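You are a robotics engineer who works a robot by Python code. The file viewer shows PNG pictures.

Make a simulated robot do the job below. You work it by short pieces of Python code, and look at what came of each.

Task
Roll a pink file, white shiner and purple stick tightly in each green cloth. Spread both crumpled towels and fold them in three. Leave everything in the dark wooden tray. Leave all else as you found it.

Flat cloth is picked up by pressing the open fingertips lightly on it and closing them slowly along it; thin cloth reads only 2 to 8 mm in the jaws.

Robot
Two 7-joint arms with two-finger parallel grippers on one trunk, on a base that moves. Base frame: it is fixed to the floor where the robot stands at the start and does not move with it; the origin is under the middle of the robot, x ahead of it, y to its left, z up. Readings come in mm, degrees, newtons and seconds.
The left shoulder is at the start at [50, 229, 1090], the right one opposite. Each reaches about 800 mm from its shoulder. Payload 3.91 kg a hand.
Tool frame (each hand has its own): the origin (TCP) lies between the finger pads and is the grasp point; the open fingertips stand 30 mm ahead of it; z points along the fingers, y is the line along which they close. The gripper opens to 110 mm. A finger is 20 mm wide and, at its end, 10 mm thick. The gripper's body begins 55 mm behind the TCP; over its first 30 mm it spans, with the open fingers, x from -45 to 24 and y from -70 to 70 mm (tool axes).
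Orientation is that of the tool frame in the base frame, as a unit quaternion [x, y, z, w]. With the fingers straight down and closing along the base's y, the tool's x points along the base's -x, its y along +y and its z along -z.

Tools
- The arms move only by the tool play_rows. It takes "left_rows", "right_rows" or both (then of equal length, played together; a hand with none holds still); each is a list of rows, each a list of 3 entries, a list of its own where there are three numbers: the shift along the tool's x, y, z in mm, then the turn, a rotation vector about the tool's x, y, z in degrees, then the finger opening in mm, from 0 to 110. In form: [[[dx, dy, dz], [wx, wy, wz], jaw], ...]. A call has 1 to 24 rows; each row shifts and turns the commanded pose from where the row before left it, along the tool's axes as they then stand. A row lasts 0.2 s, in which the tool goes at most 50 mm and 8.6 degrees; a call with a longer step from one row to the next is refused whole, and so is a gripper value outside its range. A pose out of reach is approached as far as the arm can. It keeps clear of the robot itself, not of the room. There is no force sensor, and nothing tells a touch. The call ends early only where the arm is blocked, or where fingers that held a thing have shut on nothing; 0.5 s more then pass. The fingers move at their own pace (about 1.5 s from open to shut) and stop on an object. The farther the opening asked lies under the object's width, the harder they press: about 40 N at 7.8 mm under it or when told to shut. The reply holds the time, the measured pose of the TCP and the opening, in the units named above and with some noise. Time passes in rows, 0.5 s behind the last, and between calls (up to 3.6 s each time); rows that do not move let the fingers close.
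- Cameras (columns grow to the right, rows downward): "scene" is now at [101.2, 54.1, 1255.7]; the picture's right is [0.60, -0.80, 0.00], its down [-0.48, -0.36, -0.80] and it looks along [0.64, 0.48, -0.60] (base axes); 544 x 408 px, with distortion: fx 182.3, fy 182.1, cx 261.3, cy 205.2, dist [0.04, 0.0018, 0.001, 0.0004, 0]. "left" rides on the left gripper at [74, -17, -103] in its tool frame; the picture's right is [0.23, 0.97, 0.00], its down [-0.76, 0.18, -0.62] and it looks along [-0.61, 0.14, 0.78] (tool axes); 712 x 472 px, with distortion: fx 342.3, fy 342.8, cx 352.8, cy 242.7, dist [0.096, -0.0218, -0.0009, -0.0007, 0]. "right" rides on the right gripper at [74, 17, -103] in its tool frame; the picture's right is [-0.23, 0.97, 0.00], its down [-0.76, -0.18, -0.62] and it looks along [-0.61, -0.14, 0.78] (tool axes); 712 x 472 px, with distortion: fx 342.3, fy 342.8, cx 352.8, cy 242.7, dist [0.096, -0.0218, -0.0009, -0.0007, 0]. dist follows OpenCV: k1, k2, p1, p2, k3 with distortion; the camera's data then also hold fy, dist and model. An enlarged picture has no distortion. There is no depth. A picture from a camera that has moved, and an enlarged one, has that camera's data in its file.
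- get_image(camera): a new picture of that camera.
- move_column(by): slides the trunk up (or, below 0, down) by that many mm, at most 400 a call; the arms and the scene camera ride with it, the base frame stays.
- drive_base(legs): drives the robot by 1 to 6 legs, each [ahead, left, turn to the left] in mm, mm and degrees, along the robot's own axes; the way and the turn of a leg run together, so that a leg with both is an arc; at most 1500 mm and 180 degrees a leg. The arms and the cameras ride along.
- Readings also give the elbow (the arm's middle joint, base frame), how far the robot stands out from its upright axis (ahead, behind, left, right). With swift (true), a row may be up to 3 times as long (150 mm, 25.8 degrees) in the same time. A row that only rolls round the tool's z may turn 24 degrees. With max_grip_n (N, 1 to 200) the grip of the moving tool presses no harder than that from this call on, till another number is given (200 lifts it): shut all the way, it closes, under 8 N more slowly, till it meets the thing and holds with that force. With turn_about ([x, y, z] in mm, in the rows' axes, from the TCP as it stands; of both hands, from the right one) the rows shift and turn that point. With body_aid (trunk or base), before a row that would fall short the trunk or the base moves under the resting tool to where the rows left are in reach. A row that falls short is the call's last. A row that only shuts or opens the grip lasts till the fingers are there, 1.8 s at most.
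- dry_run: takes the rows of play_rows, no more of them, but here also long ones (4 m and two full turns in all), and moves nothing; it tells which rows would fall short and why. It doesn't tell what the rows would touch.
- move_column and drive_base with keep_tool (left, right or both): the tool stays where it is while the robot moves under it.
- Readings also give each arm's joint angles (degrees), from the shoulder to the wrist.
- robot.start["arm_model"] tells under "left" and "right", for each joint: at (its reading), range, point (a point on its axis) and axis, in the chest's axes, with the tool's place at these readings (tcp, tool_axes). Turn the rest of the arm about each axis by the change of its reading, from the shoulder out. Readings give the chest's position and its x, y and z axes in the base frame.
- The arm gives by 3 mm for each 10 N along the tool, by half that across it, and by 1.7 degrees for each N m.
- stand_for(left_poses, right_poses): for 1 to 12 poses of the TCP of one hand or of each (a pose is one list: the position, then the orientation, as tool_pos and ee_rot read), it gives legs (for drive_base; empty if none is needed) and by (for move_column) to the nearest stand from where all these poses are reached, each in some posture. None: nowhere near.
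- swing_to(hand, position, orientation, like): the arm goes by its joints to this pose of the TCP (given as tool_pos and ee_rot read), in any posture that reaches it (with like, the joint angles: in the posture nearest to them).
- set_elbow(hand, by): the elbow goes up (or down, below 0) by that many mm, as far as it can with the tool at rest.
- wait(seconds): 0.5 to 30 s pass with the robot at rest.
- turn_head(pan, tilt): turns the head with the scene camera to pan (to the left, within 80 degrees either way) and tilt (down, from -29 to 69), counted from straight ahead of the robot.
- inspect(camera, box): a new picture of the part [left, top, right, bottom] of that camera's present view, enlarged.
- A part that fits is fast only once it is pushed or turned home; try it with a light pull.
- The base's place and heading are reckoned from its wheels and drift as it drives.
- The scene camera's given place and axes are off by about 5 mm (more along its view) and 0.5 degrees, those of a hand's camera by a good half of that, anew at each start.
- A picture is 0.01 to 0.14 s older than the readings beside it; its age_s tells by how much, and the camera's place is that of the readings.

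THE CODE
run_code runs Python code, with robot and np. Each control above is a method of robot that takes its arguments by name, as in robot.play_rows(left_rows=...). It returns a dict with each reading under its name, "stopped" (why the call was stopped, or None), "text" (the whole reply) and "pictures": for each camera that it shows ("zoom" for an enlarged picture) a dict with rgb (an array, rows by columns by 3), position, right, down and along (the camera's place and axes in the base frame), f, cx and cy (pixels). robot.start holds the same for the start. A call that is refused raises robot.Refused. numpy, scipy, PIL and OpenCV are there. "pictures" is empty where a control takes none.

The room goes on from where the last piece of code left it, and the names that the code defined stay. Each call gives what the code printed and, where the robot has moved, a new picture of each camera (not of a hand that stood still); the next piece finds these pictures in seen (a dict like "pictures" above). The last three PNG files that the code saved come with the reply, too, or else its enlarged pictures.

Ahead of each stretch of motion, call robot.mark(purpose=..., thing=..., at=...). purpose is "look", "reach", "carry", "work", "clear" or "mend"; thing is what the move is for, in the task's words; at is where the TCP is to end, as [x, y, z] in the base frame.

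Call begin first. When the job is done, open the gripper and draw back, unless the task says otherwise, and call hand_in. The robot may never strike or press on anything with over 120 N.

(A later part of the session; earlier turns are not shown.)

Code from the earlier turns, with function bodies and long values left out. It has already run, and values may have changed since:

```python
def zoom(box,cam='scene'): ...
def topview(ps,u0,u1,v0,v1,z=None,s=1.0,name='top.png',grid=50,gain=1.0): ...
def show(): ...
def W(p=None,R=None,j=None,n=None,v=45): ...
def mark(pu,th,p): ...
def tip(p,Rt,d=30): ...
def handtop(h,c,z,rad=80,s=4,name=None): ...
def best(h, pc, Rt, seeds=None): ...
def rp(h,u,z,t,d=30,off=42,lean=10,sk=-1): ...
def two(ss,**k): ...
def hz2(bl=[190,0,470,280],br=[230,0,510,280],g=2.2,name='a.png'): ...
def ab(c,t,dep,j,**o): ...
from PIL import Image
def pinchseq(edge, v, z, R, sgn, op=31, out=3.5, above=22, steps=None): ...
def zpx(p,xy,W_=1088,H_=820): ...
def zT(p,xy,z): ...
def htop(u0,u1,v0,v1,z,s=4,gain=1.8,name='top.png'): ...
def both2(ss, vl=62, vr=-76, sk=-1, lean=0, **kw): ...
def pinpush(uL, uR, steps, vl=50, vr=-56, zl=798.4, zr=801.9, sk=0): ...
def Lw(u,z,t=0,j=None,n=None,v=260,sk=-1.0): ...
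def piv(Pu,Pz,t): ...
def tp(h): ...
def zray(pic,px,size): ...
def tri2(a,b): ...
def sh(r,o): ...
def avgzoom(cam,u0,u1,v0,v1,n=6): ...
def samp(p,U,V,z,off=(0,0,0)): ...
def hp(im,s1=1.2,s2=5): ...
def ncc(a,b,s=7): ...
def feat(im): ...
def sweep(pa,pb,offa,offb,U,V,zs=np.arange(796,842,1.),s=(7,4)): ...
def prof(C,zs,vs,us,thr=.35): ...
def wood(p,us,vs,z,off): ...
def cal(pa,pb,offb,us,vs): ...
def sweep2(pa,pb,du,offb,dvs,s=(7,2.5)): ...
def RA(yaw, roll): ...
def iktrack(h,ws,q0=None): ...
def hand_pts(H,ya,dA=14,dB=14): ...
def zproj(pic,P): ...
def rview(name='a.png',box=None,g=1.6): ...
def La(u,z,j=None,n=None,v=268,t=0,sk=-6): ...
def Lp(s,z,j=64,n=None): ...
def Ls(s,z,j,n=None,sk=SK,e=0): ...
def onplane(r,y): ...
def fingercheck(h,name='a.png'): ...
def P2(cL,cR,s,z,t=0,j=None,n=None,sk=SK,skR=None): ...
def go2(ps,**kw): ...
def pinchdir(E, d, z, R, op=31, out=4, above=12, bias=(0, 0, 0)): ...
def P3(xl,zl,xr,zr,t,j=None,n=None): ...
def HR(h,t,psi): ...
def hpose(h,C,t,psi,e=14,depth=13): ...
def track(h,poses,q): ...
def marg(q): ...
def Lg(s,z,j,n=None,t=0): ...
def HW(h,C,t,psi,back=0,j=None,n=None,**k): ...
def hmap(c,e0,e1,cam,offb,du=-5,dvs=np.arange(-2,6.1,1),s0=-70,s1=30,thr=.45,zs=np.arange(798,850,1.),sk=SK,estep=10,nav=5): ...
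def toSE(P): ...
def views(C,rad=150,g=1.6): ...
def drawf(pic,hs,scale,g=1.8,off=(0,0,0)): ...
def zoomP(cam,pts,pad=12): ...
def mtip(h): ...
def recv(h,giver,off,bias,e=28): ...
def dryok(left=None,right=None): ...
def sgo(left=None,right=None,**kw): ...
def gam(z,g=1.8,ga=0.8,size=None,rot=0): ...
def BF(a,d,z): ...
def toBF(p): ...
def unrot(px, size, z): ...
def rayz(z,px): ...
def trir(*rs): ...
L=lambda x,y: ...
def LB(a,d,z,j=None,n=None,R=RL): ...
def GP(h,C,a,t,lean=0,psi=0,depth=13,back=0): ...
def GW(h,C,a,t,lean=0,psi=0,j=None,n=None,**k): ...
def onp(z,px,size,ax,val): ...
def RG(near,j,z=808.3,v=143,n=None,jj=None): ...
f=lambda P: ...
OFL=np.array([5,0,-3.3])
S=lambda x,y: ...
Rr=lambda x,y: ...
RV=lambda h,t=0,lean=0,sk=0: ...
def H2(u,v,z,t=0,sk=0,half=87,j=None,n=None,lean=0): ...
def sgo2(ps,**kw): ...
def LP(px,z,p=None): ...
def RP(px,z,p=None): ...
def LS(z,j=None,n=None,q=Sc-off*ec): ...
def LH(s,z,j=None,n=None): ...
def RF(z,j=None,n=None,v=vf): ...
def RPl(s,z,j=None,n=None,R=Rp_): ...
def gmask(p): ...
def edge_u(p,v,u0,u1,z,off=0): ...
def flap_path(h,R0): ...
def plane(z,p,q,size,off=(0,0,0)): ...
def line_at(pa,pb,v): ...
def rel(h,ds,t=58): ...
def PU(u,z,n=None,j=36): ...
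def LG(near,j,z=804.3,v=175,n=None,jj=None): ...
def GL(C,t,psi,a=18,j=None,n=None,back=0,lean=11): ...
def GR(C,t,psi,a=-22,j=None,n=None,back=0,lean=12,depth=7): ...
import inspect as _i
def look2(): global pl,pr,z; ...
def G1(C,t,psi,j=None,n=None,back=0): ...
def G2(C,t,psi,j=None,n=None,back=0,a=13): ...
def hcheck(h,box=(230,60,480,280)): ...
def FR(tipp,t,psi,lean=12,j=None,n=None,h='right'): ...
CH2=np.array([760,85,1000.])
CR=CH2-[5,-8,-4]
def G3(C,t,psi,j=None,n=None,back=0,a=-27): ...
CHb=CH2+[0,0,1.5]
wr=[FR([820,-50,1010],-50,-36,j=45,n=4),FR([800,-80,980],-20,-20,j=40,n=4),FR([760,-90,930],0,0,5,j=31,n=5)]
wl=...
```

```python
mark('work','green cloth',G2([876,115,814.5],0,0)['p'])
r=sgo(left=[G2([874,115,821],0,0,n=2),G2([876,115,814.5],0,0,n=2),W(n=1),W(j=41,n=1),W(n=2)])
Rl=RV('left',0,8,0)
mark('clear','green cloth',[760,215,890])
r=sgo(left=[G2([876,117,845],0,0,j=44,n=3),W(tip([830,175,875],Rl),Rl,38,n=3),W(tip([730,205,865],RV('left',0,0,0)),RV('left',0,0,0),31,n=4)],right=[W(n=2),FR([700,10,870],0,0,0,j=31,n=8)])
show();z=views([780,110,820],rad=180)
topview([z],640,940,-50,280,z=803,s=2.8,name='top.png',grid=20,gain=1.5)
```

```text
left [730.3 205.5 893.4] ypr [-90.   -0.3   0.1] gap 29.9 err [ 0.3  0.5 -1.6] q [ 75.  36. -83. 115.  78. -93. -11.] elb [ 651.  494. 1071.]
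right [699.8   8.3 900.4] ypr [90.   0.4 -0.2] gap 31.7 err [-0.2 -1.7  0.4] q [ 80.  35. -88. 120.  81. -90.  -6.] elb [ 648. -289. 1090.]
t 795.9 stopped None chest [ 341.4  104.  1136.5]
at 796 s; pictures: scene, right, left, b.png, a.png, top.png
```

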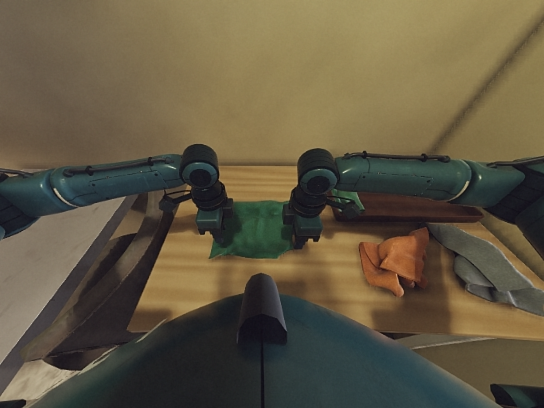

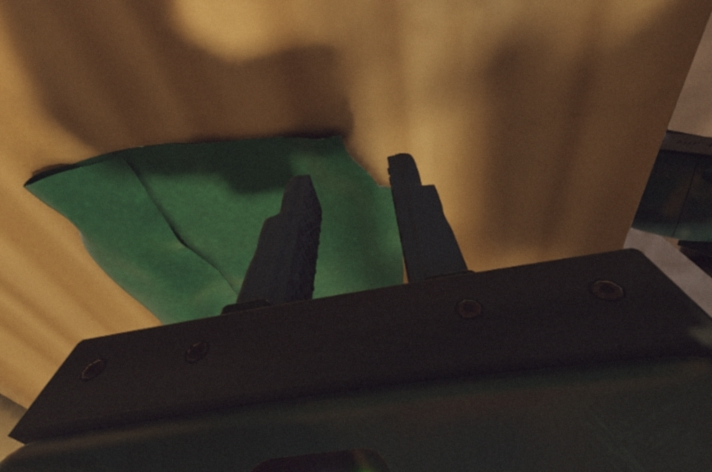

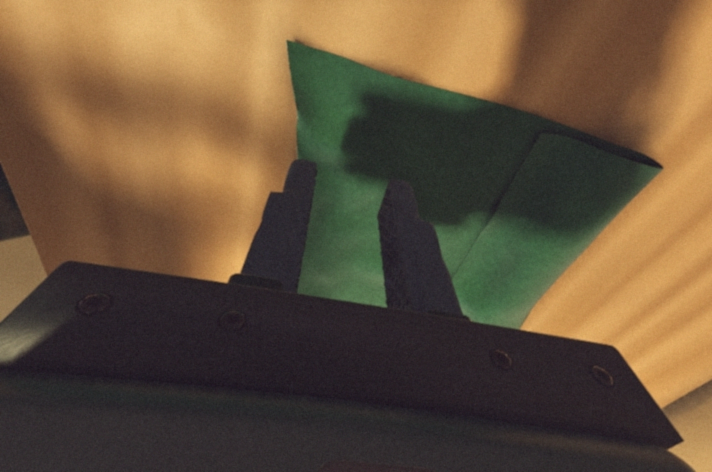

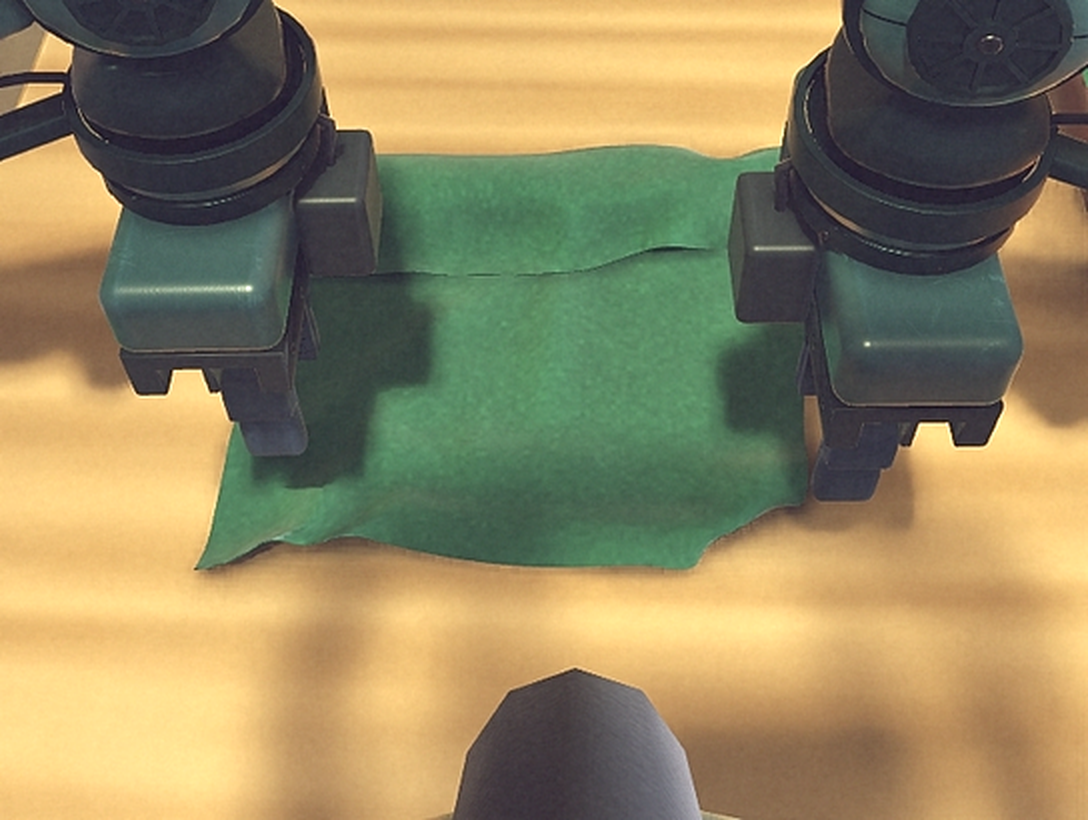

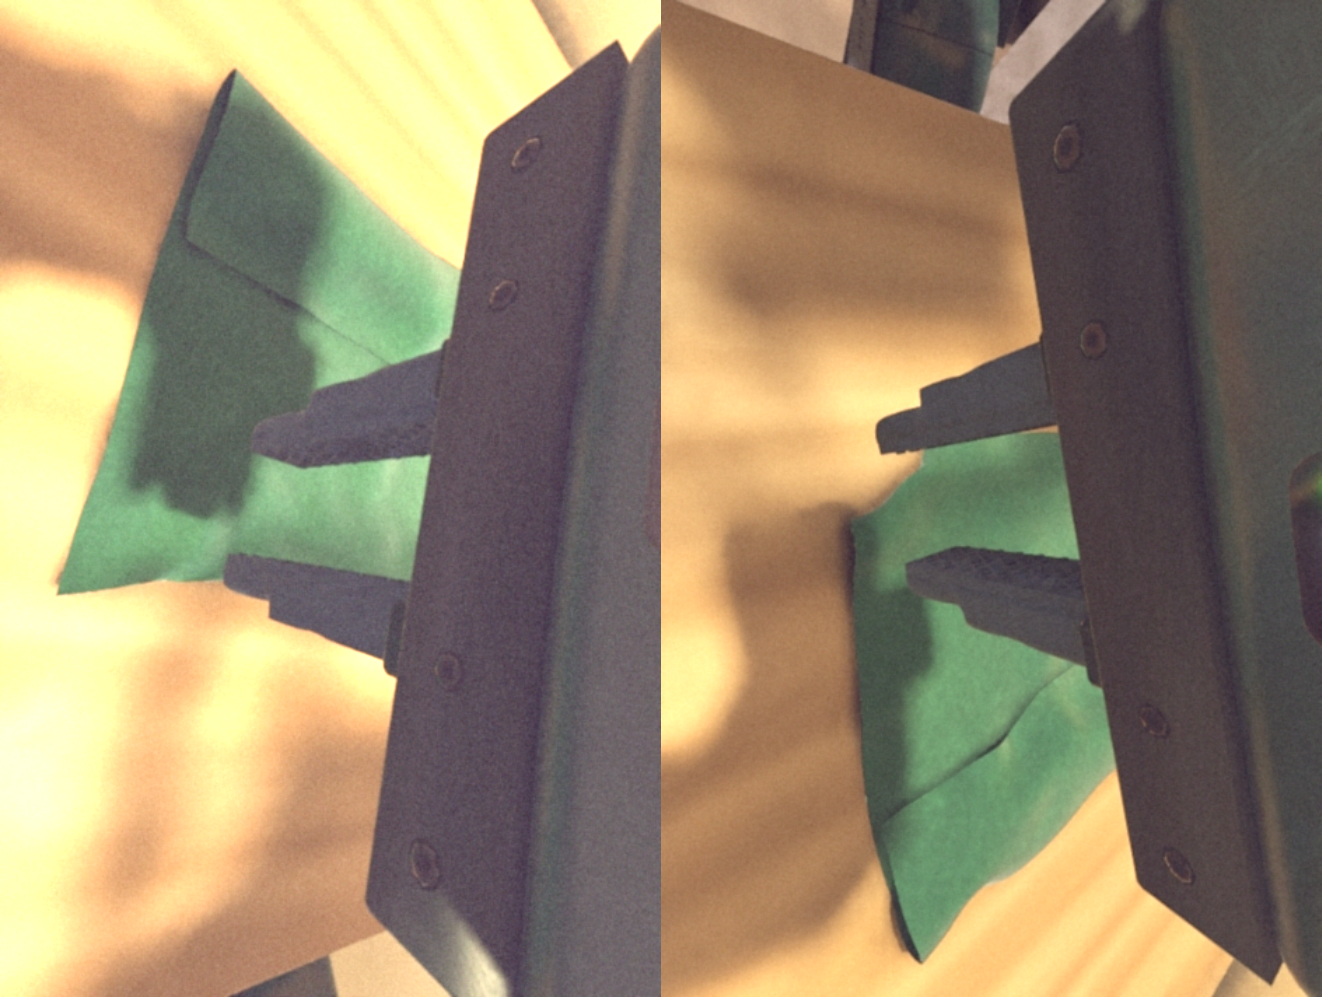

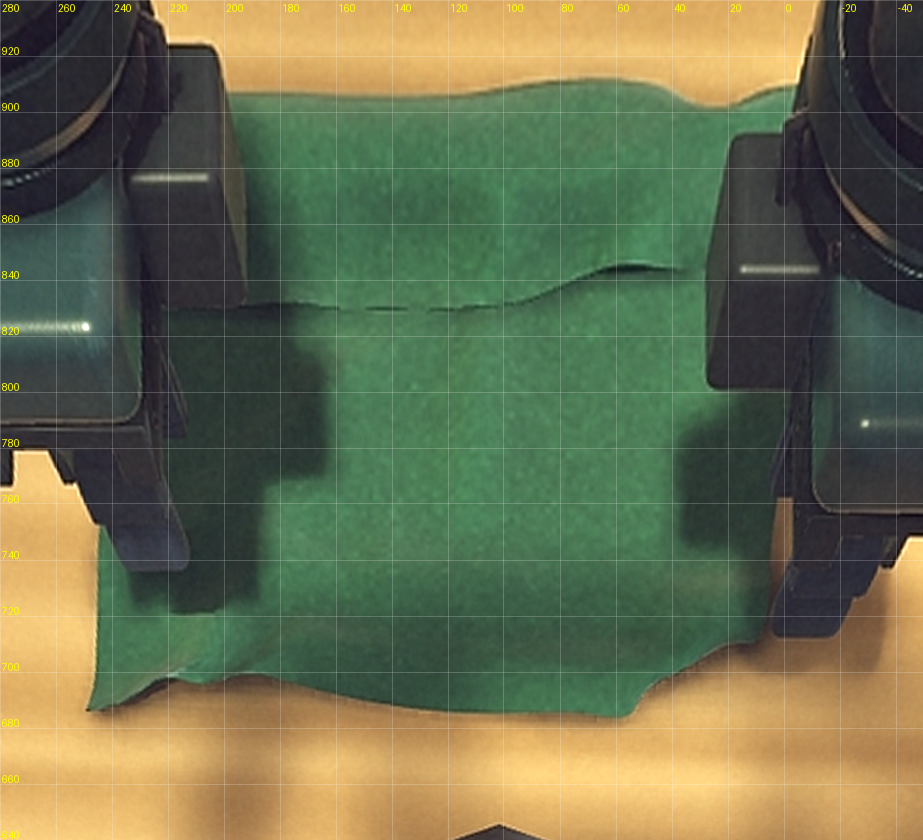

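```python
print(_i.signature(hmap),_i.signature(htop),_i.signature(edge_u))
pl=robot.get_image(camera='left')['pictures']['left'];pr=robot.get_image(camera='right')['pictures']['right']
zl=zoom([440,100,700,340],'left');zr=zoom([10,110,290,340],'right')
Image.fromarray(np.hstack([np.array(gam(zl,2.6,1.1,size=(700,1000),rot=1)),np.array(gam(zr,2.6,1.1,size=(700,1000),rot=3))])).save('a.png')
zs=zoom([225,192,295,232]);gam(zs,2.2,1.3,size=(1260,720)).save('b.png')
for zz in (801,811,821):
    print(zz,[LP(p,zz)[:2] for p in [(662,167),(610,218),(570,258),(545,295),(525,328)]])
    print('  ',[(RP(p,zz+3.3)+OFL)[:2] for p in [(25,185),(78,228),(88,250),(120,290),(160,323)]])
    print('  ',[(onp(z,p,(1088,820),2,zz)+[5,-2,0]).round()[:2] for p in [(400,155),(500,154),(640,146),(730,159),(775,149)]])
```

```text
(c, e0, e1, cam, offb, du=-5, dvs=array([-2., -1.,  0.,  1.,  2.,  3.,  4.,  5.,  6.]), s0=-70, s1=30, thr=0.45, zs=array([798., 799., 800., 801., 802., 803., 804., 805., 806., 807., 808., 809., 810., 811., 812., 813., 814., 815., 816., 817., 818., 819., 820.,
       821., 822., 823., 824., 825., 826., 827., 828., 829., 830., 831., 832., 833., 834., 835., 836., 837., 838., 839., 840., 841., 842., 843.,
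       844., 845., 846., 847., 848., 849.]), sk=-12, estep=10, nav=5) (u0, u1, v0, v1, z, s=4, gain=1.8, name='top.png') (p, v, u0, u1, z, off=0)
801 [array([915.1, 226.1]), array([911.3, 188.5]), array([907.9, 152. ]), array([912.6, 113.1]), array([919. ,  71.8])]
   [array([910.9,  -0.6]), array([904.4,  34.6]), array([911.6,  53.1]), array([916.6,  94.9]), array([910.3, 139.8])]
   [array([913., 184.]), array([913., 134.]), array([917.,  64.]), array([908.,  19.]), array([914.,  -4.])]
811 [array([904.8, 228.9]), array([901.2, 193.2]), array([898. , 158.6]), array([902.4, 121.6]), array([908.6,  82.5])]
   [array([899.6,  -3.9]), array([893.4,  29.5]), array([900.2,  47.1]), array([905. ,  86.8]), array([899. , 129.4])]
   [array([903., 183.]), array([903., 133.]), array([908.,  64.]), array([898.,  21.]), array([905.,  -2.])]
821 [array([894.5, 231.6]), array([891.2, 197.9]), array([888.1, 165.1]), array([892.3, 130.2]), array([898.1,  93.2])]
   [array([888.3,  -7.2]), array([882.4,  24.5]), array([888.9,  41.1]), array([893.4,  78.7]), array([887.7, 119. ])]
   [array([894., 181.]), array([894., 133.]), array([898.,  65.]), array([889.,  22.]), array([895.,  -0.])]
at 796 s; pictures: a.png, b.png
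```

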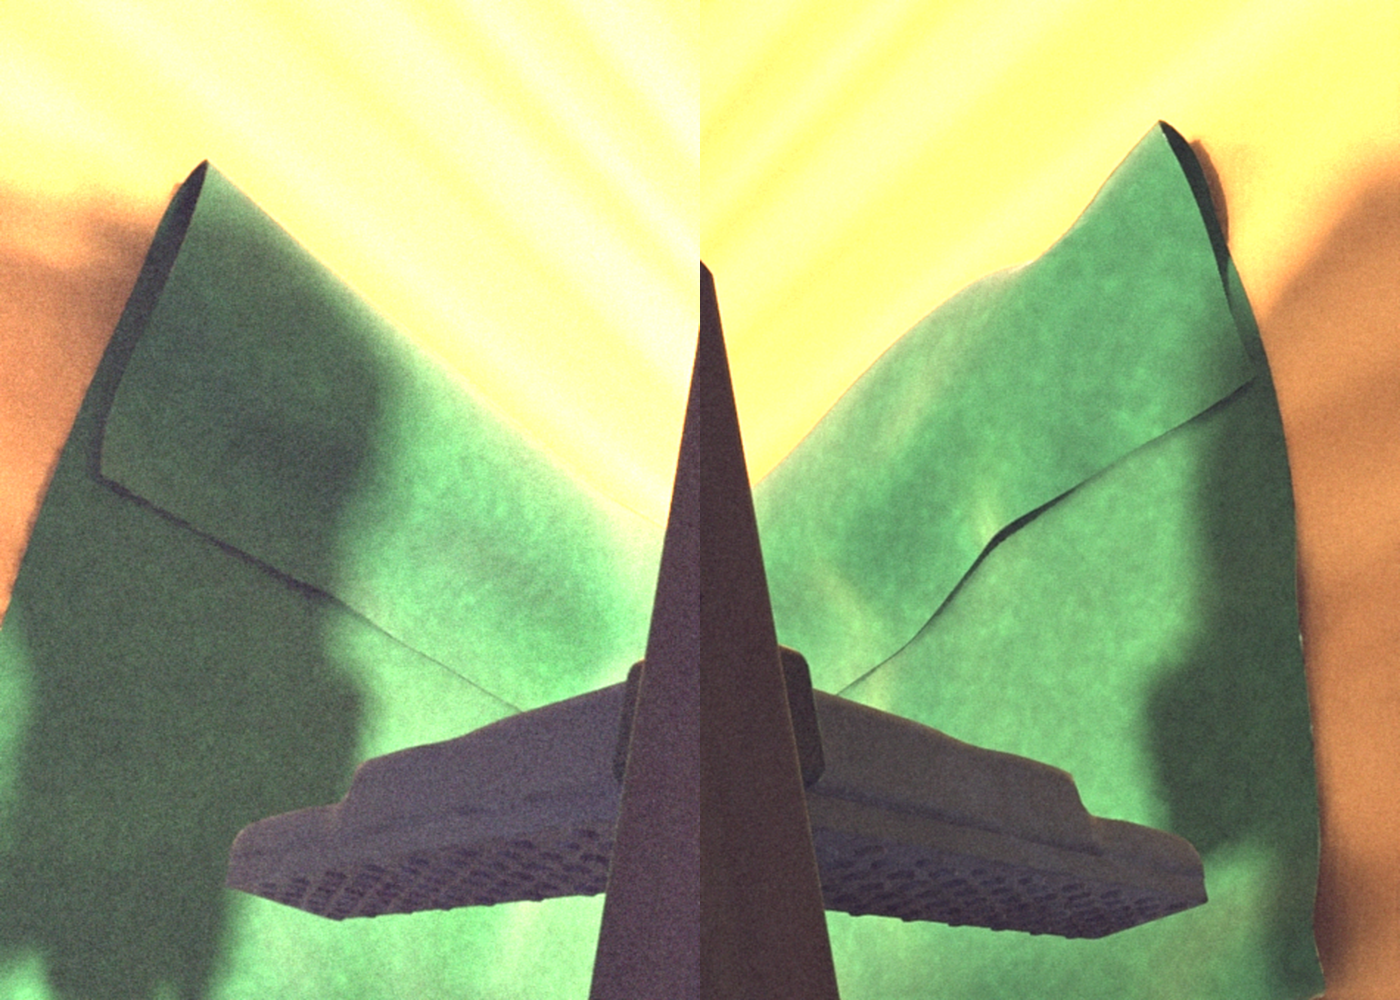

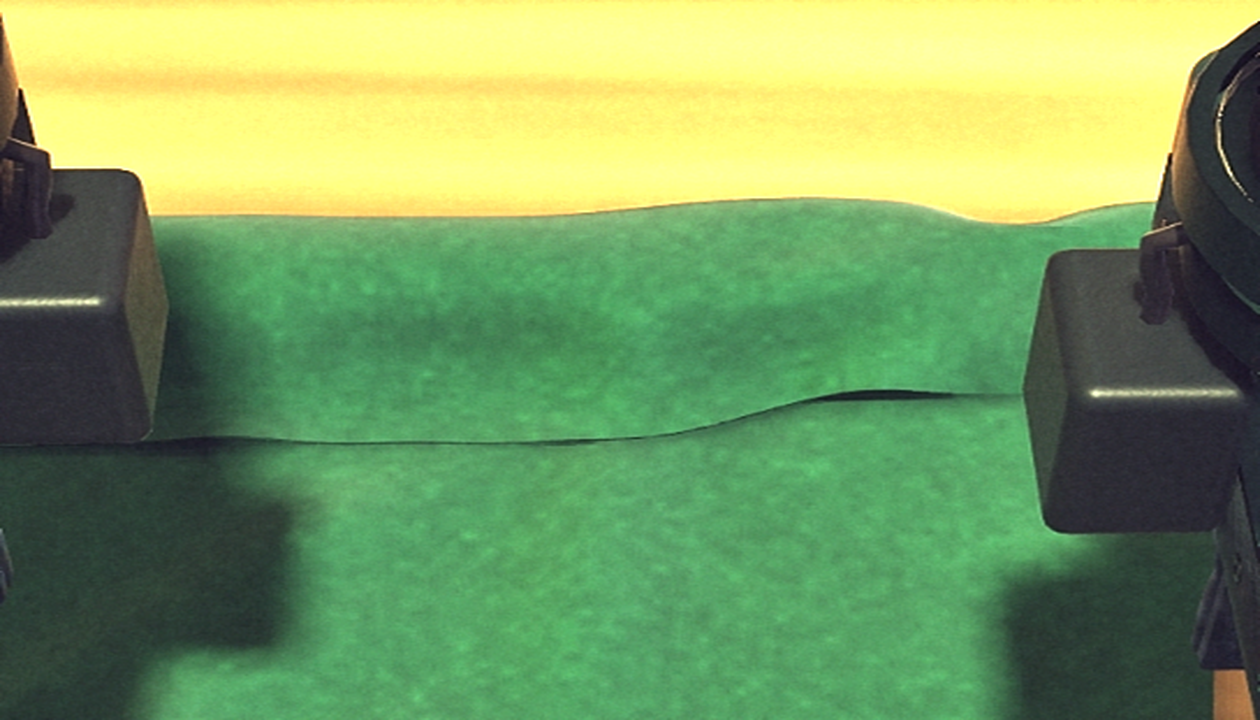

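```python
RLp=RV('left',1.5,0,0);RRp=RV('right',1.5,0,0)
mark('reach','green cloth',[712,192,828])
r=sgo(left=[W(tip([713,192,822],RLp),RLp,31,n=3)],right=[W(tip([697,74,826],RRp),RRp,31,n=3)],max_grip_n=15)
pl=robot.get_image(camera='left')['pictures']['left'];pr=robot.get_image(camera='right')['pictures']['right']
a=handtop('left',[705,200],801,rad=60,s=5);b=handtop('right',[695,65],804.3,rad=60,s=5)
Image.fromarray(np.clip(np.hstack([a,b])*1.9,0,255).astype('u1')).save('a.png');show()
```

```text
left [712.3 192.2 851.3] ypr [-90.   -0.    1.3] gap 29.9 err [ 0.1  0.2 -0.7] q [ 70.  34. -87. 116.  71. -90.  -8.] elb [ 649.  487. 1048.]
right [695.6  72.8 856.7] ypr [90.   0.2 -1.6] gap 31.7 err [-0.6 -1.2  0.7] q [ 75.  22. -92. 113.  73. -88.   0.] elb [ 672. -228. 1061.]
t 796.9 stopped None chest [ 341.4  104.1 1136.5]
at 797 s; pictures: scene, right, left, a.png
```

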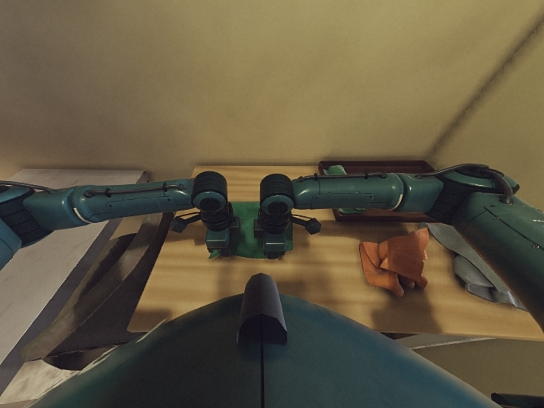

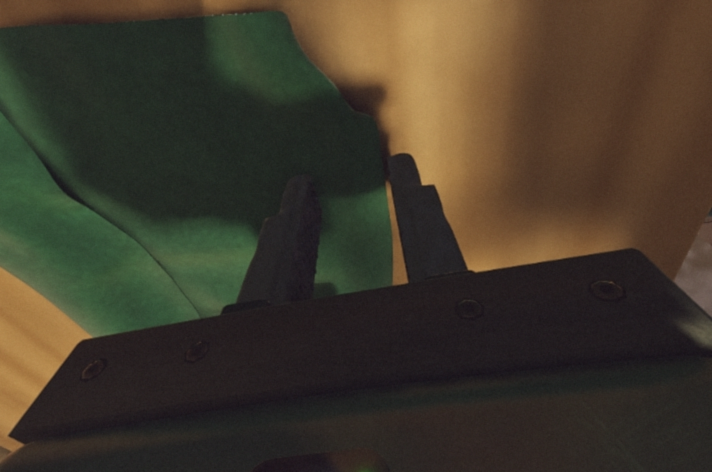

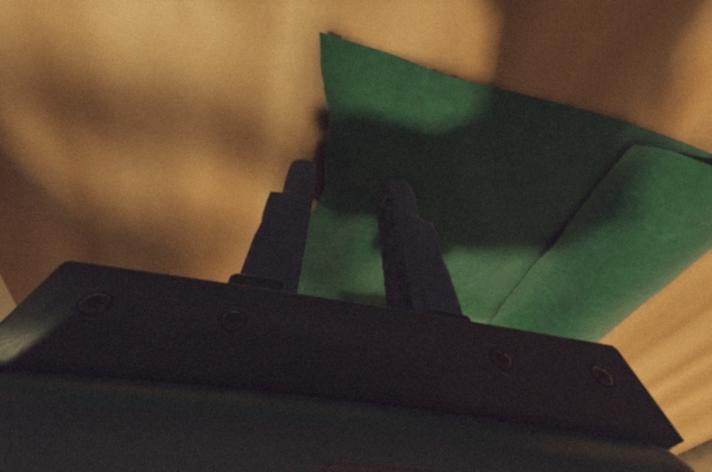

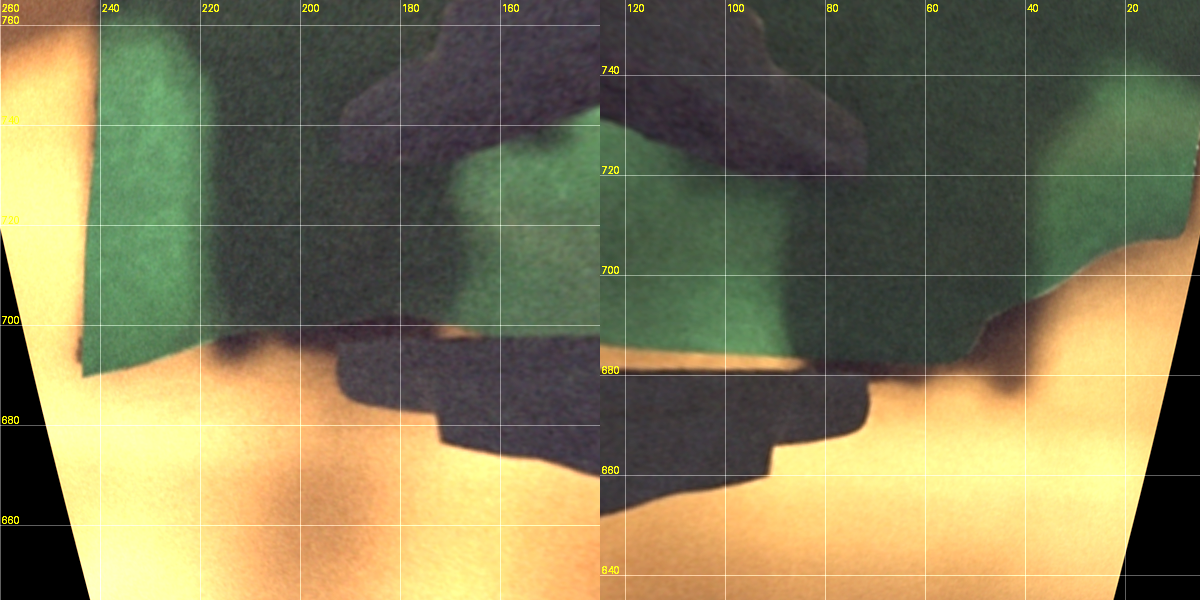

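```python
mark('reach','green cloth',[728,192,828])
wl=pinchdir([702,192,0],[-1,0,0],797.8,RLp,op=31,above=12)[1:];wr=pinchdir([683,72,0],[-1,0,0],800.9,RRp,op=31,above=12)[1:]
wl[0]['n']=2;wr[0]['n']=2
r=sgo(left=wl,right=wr,max_grip_n=15)
show()
pl=robot.get_image(camera='left')['pictures']['left'];pr=robot.get_image(camera='right')['pictures']['right']
Image.fromarray(np.hstack([np.array(gam(pl,2.2,0.8,size=(708,1068),rot=1)),np.array(gam(pr,2.2,0.8,size=(708,1068),rot=3))])).save('a.png')
```

```text
left [726.3 191.9 829.2] ypr [-89.9  -0.    1.8] gap 2.1 err [ 0.9 -0.1  1.4] q [ 68.  33. -88. 112.  68. -87. -10.] elb [ 648.  483. 1038.]
right [706.   70.4 832.3] ypr [90.1  0.2 -1.7] gap 10.7 err [-0.4 -1.6  1.4] q [ 73.  22. -94. 109.  70. -86.  -2.] elb [ 669. -228. 1050.]
t 799.9 stopped None chest [ 340.9  104.1 1136.5]
at 800 s; pictures: scene, right, left, a.png
```

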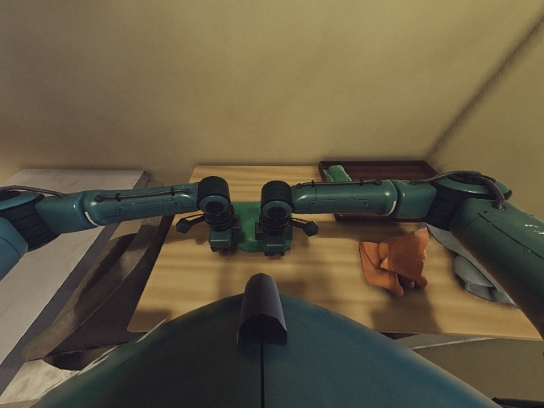

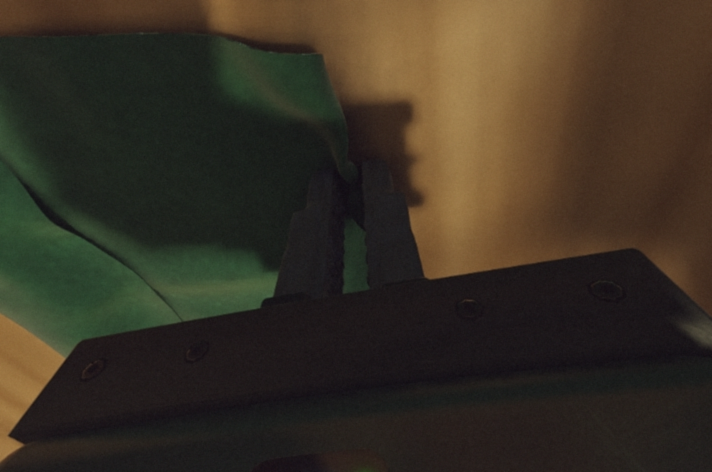

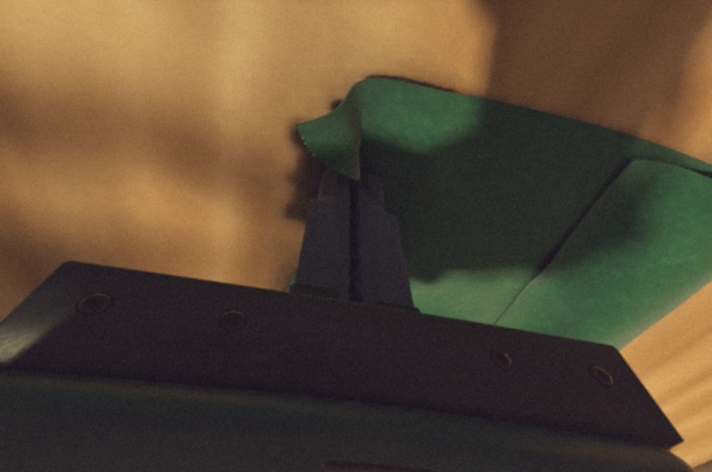

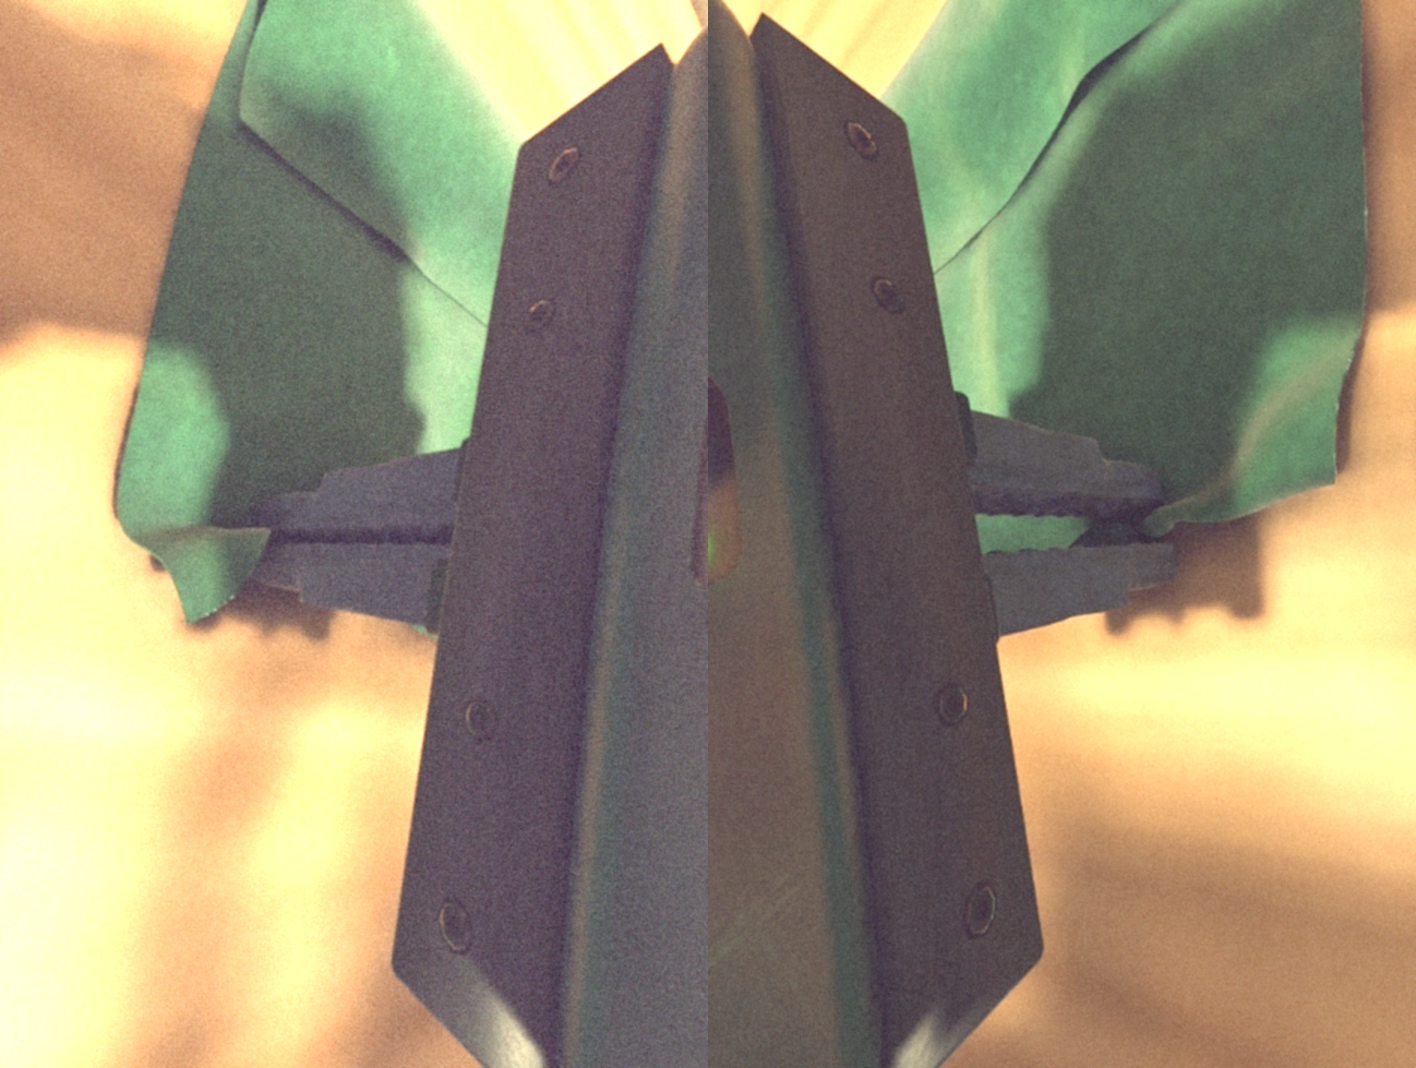

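```python
pR=tp('right');pL=tp('left')
r=sgo(right=[W(tip(pR+[0,0,1.8],RRp),RRp,0,n=2),W(n=2)],left=[W(tip(pL+[0,0,1.8],RLp),RLp,0,n=2),W(n=2)])
show()
pr=robot.get_image(camera='right')['pictures']['right']
zr=zoom([250,60,450,260],'right');gam(zr,2.6,0.8,size=(900,900),rot=3).save('a.png')
```

```text
left [725.8 192.4 829.4] ypr [-89.9  -0.1   1.6] gap 2.1 err [ 0.3  0.4 -0.2] q [ 68.  33. -88. 112.  68. -87. -10.] elb [ 647.  483. 1038.]
right [705.8  70.3 833.5] ypr [90.1  0.1 -1.6] gap 10.4 err [-0.7 -1.7  0.8] q [ 73.  22. -94. 109.  70. -86.  -2.] elb [ 669. -228. 1050.]
t 800.8 stopped None chest [ 341.2  104.  1136.4]
at 801 s; pictures: scene, a.png
```

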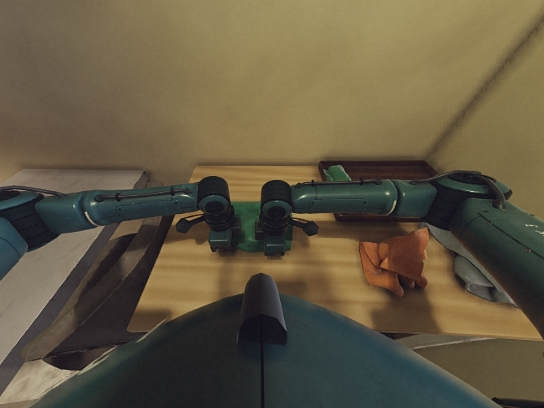

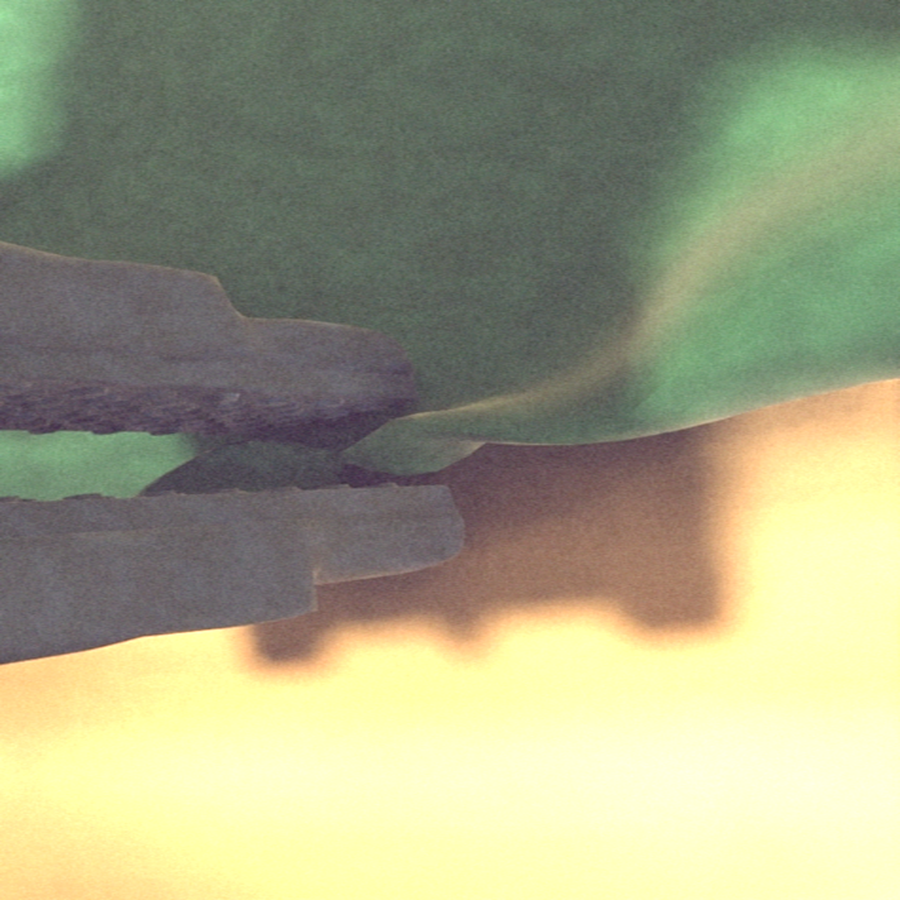

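```python
Lh={'left':133,'right':143};Vh={'left':190,'right':70}
def CO(h,s,zz,t,n,F=735,lean=0,dv=0):
    R=RV(h,t,lean,0);p=np.array([F+s,Vh[h]+dv,801+zz],float)-(OFL if h=='right' else 0)
    return W(tip(p,R),R,n=n)
def stage1(h):
    L=Lh[h];c=np.cos;s=np.sin
    return [CO(h,-L+95,14,0,2),CO(h,-L+2,24,-8,4),CO(h,-(L-3)*c(.6),(L-3)*s(.6),-10,3),CO(h,-(L-5)*c(1.1),(L-5)*s(1.1),-10,3),CO(h,0,L-8,-10,3)]
def stage2(h):
    L=Lh[h];r=L-28;c=np.cos;s=np.sin
    return [CO(h,2+r*s(.52),22+r*c(.52),-14,3,dv=-2),CO(h,2+r*s(1.05),22+r*c(1.05),-20,3,dv=-4)]
def stage3(h):
    L=Lh[h];r=L-28;c=np.cos;s=np.sin
    return [CO(h,2+r*s(1.45),22+r*c(1.45),-24,2,dv=-5),CO(h,28+(r-26)*c(.15),22-(r-26)*s(.15),-25,2,dv=-5)]
print(dryok(stage1('left')+stage2('left')+stage3('left'),stage1('right')+stage2('right')+stage3('right')))
mark('work','green cloth',stage1('left')[-1]['p'])
r=sgo(left=stage1('left')[:2],right=stage1('right')[:2])
show();z=views([690,125,830],rad=170)
```

```text
True
left [608.7 190.6 853.2] ypr [-89.8   0.1  -7.9] gap 2.1 err [ 0.5  0.6 -1.5] q [ 67.  35. -88. 130.  76. -93.   5.] elb [ 640.  492. 1031.]
right [592.3  68.2 858.5] ypr [90.1  0.2  7.9] gap 10.7 err [-0.8 -1.8  0.5] q [ 72.  23. -93. 126.  78. -90.  13.] elb [ 666. -229. 1043.]
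t 802.5 stopped None chest [ 341.4  104.2 1135.3]
at 803 s; pictures: scene, right, left, b.png, a.png
```

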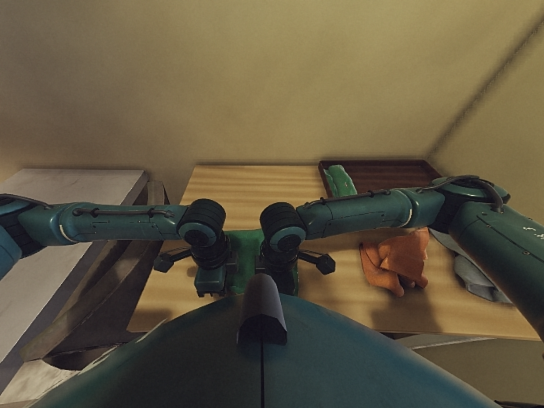

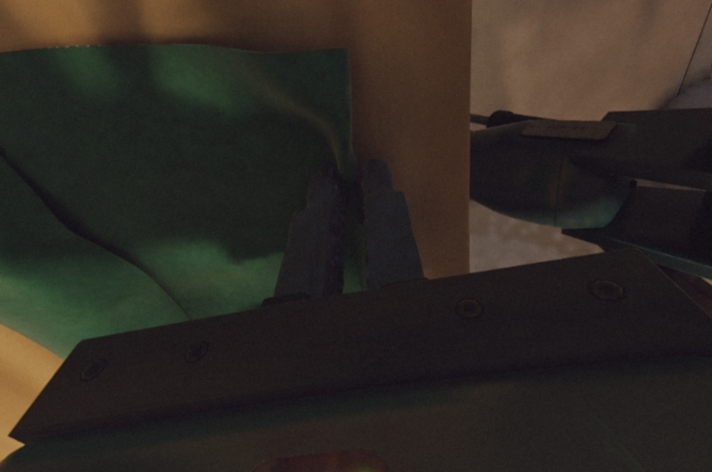

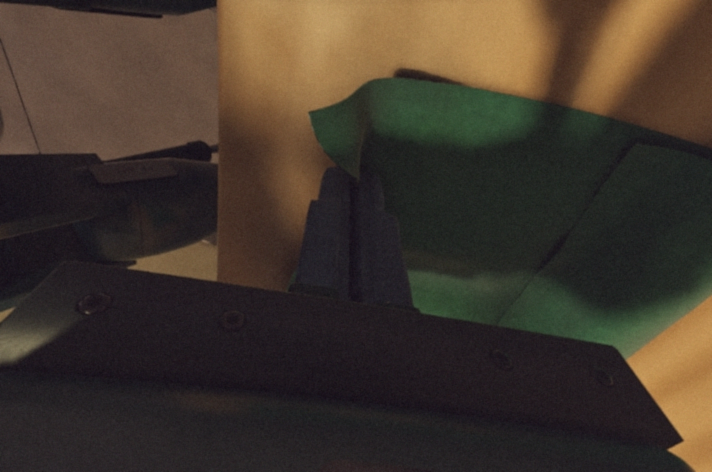

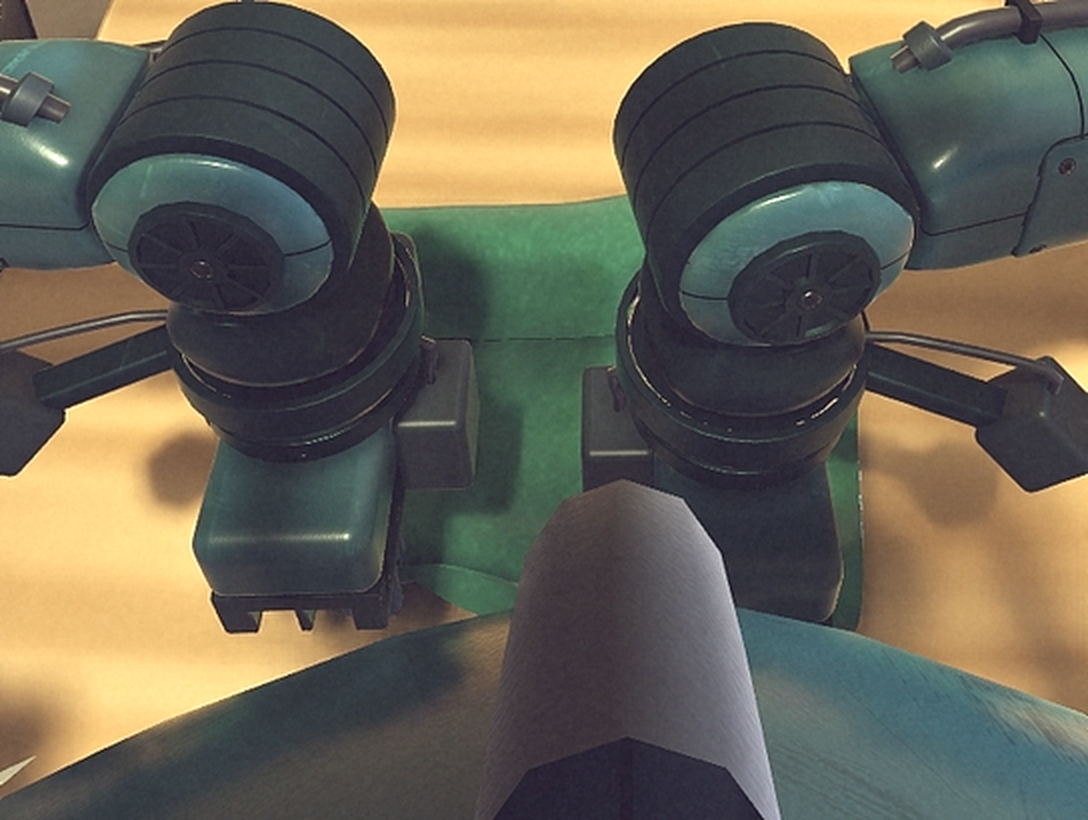

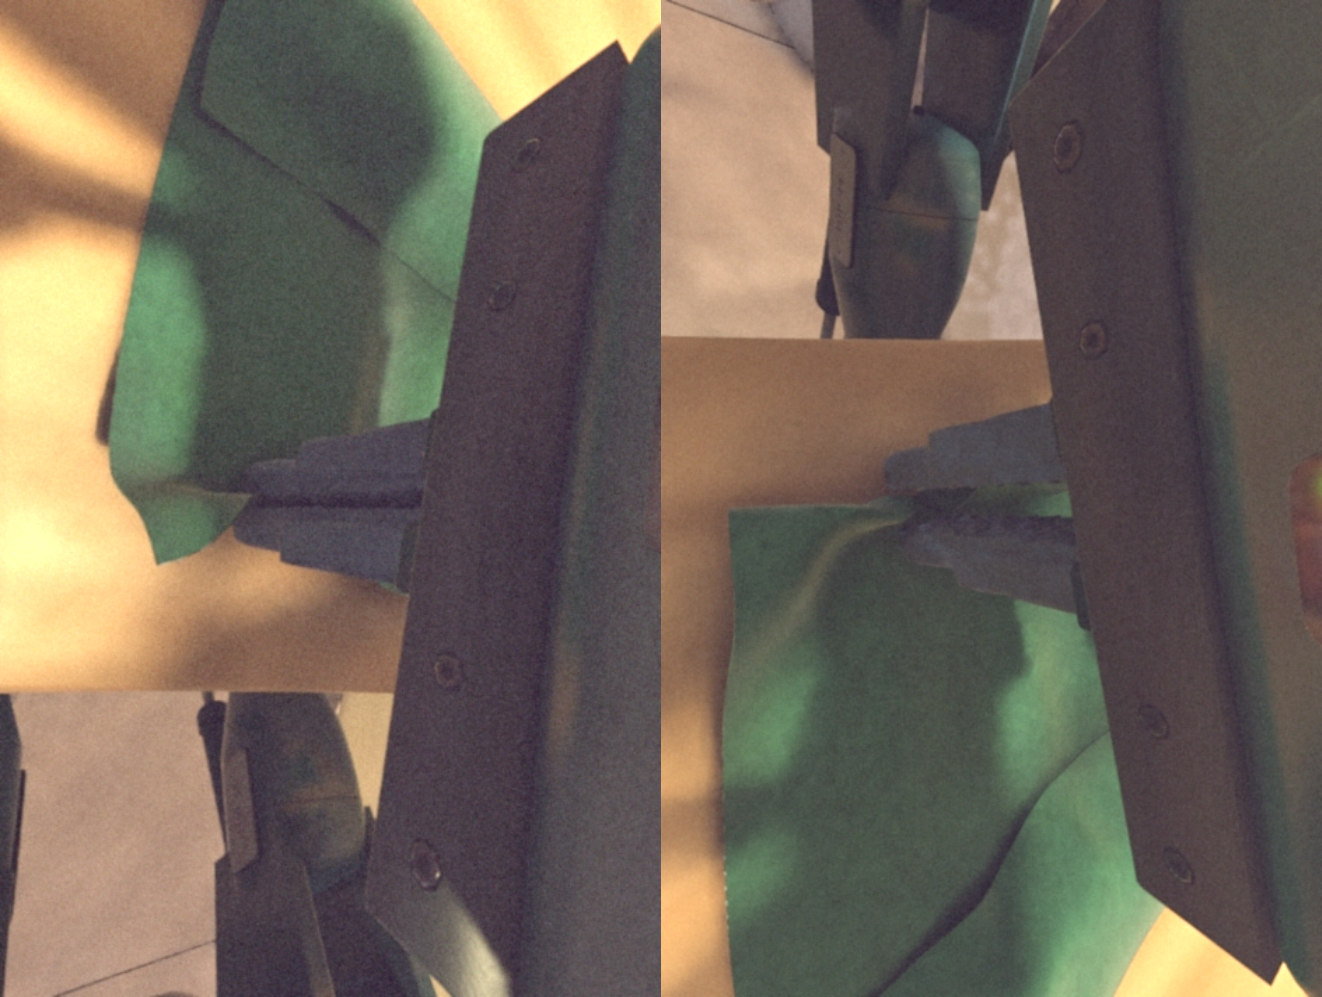

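```python
fe=onp(z,(550,340),(1088,820),2,803)+[5,-2,0];fs=onp(z,(500,205),(1088,820),2,821)+[5,-2,0];print(fe,fs)
sh=fe[0]-834.5;Fu=857+sh;print(sh,Fu)
def CO(h,s,zz,t,n,lean=0,dv=0):
    R=RV(h,t,lean,0);p=np.array([Fu+s,Vh[h]+dv,801+zz],float)-(OFL if h=='right' else 0)
    return W(tip(p,R),R,n=n)
r=sgo(left=stage1('left')[2:],right=stage1('right')[2:])
show();z=views([750,125,860],rad=170)
```

```text
[713. 131. 803.] [773.3 155.4 821. ]
-121.48434340711958 735.5156565928804
left [740.8 189.9 954.4] ypr [-89.6  -0.1 -10.1] gap 2.1 err [ 0.1 -0.1 -1.1] q [  80.   30.  -77.  104.   94. -102.  -14.] elb [ 671.  468. 1093.]
right [735.3  68.3 969.7] ypr [90.1  0.1  9.9] gap 10.7 err [-0.5 -1.7  0.9] q [  84.   20.  -79.   99.   96. -101.  -11.] elb [ 684. -217. 1109.]
t 804.9 stopped None chest [ 341.4  104.1 1135.8]
at 806 s; pictures: scene, right, left, b.png, a.png
```

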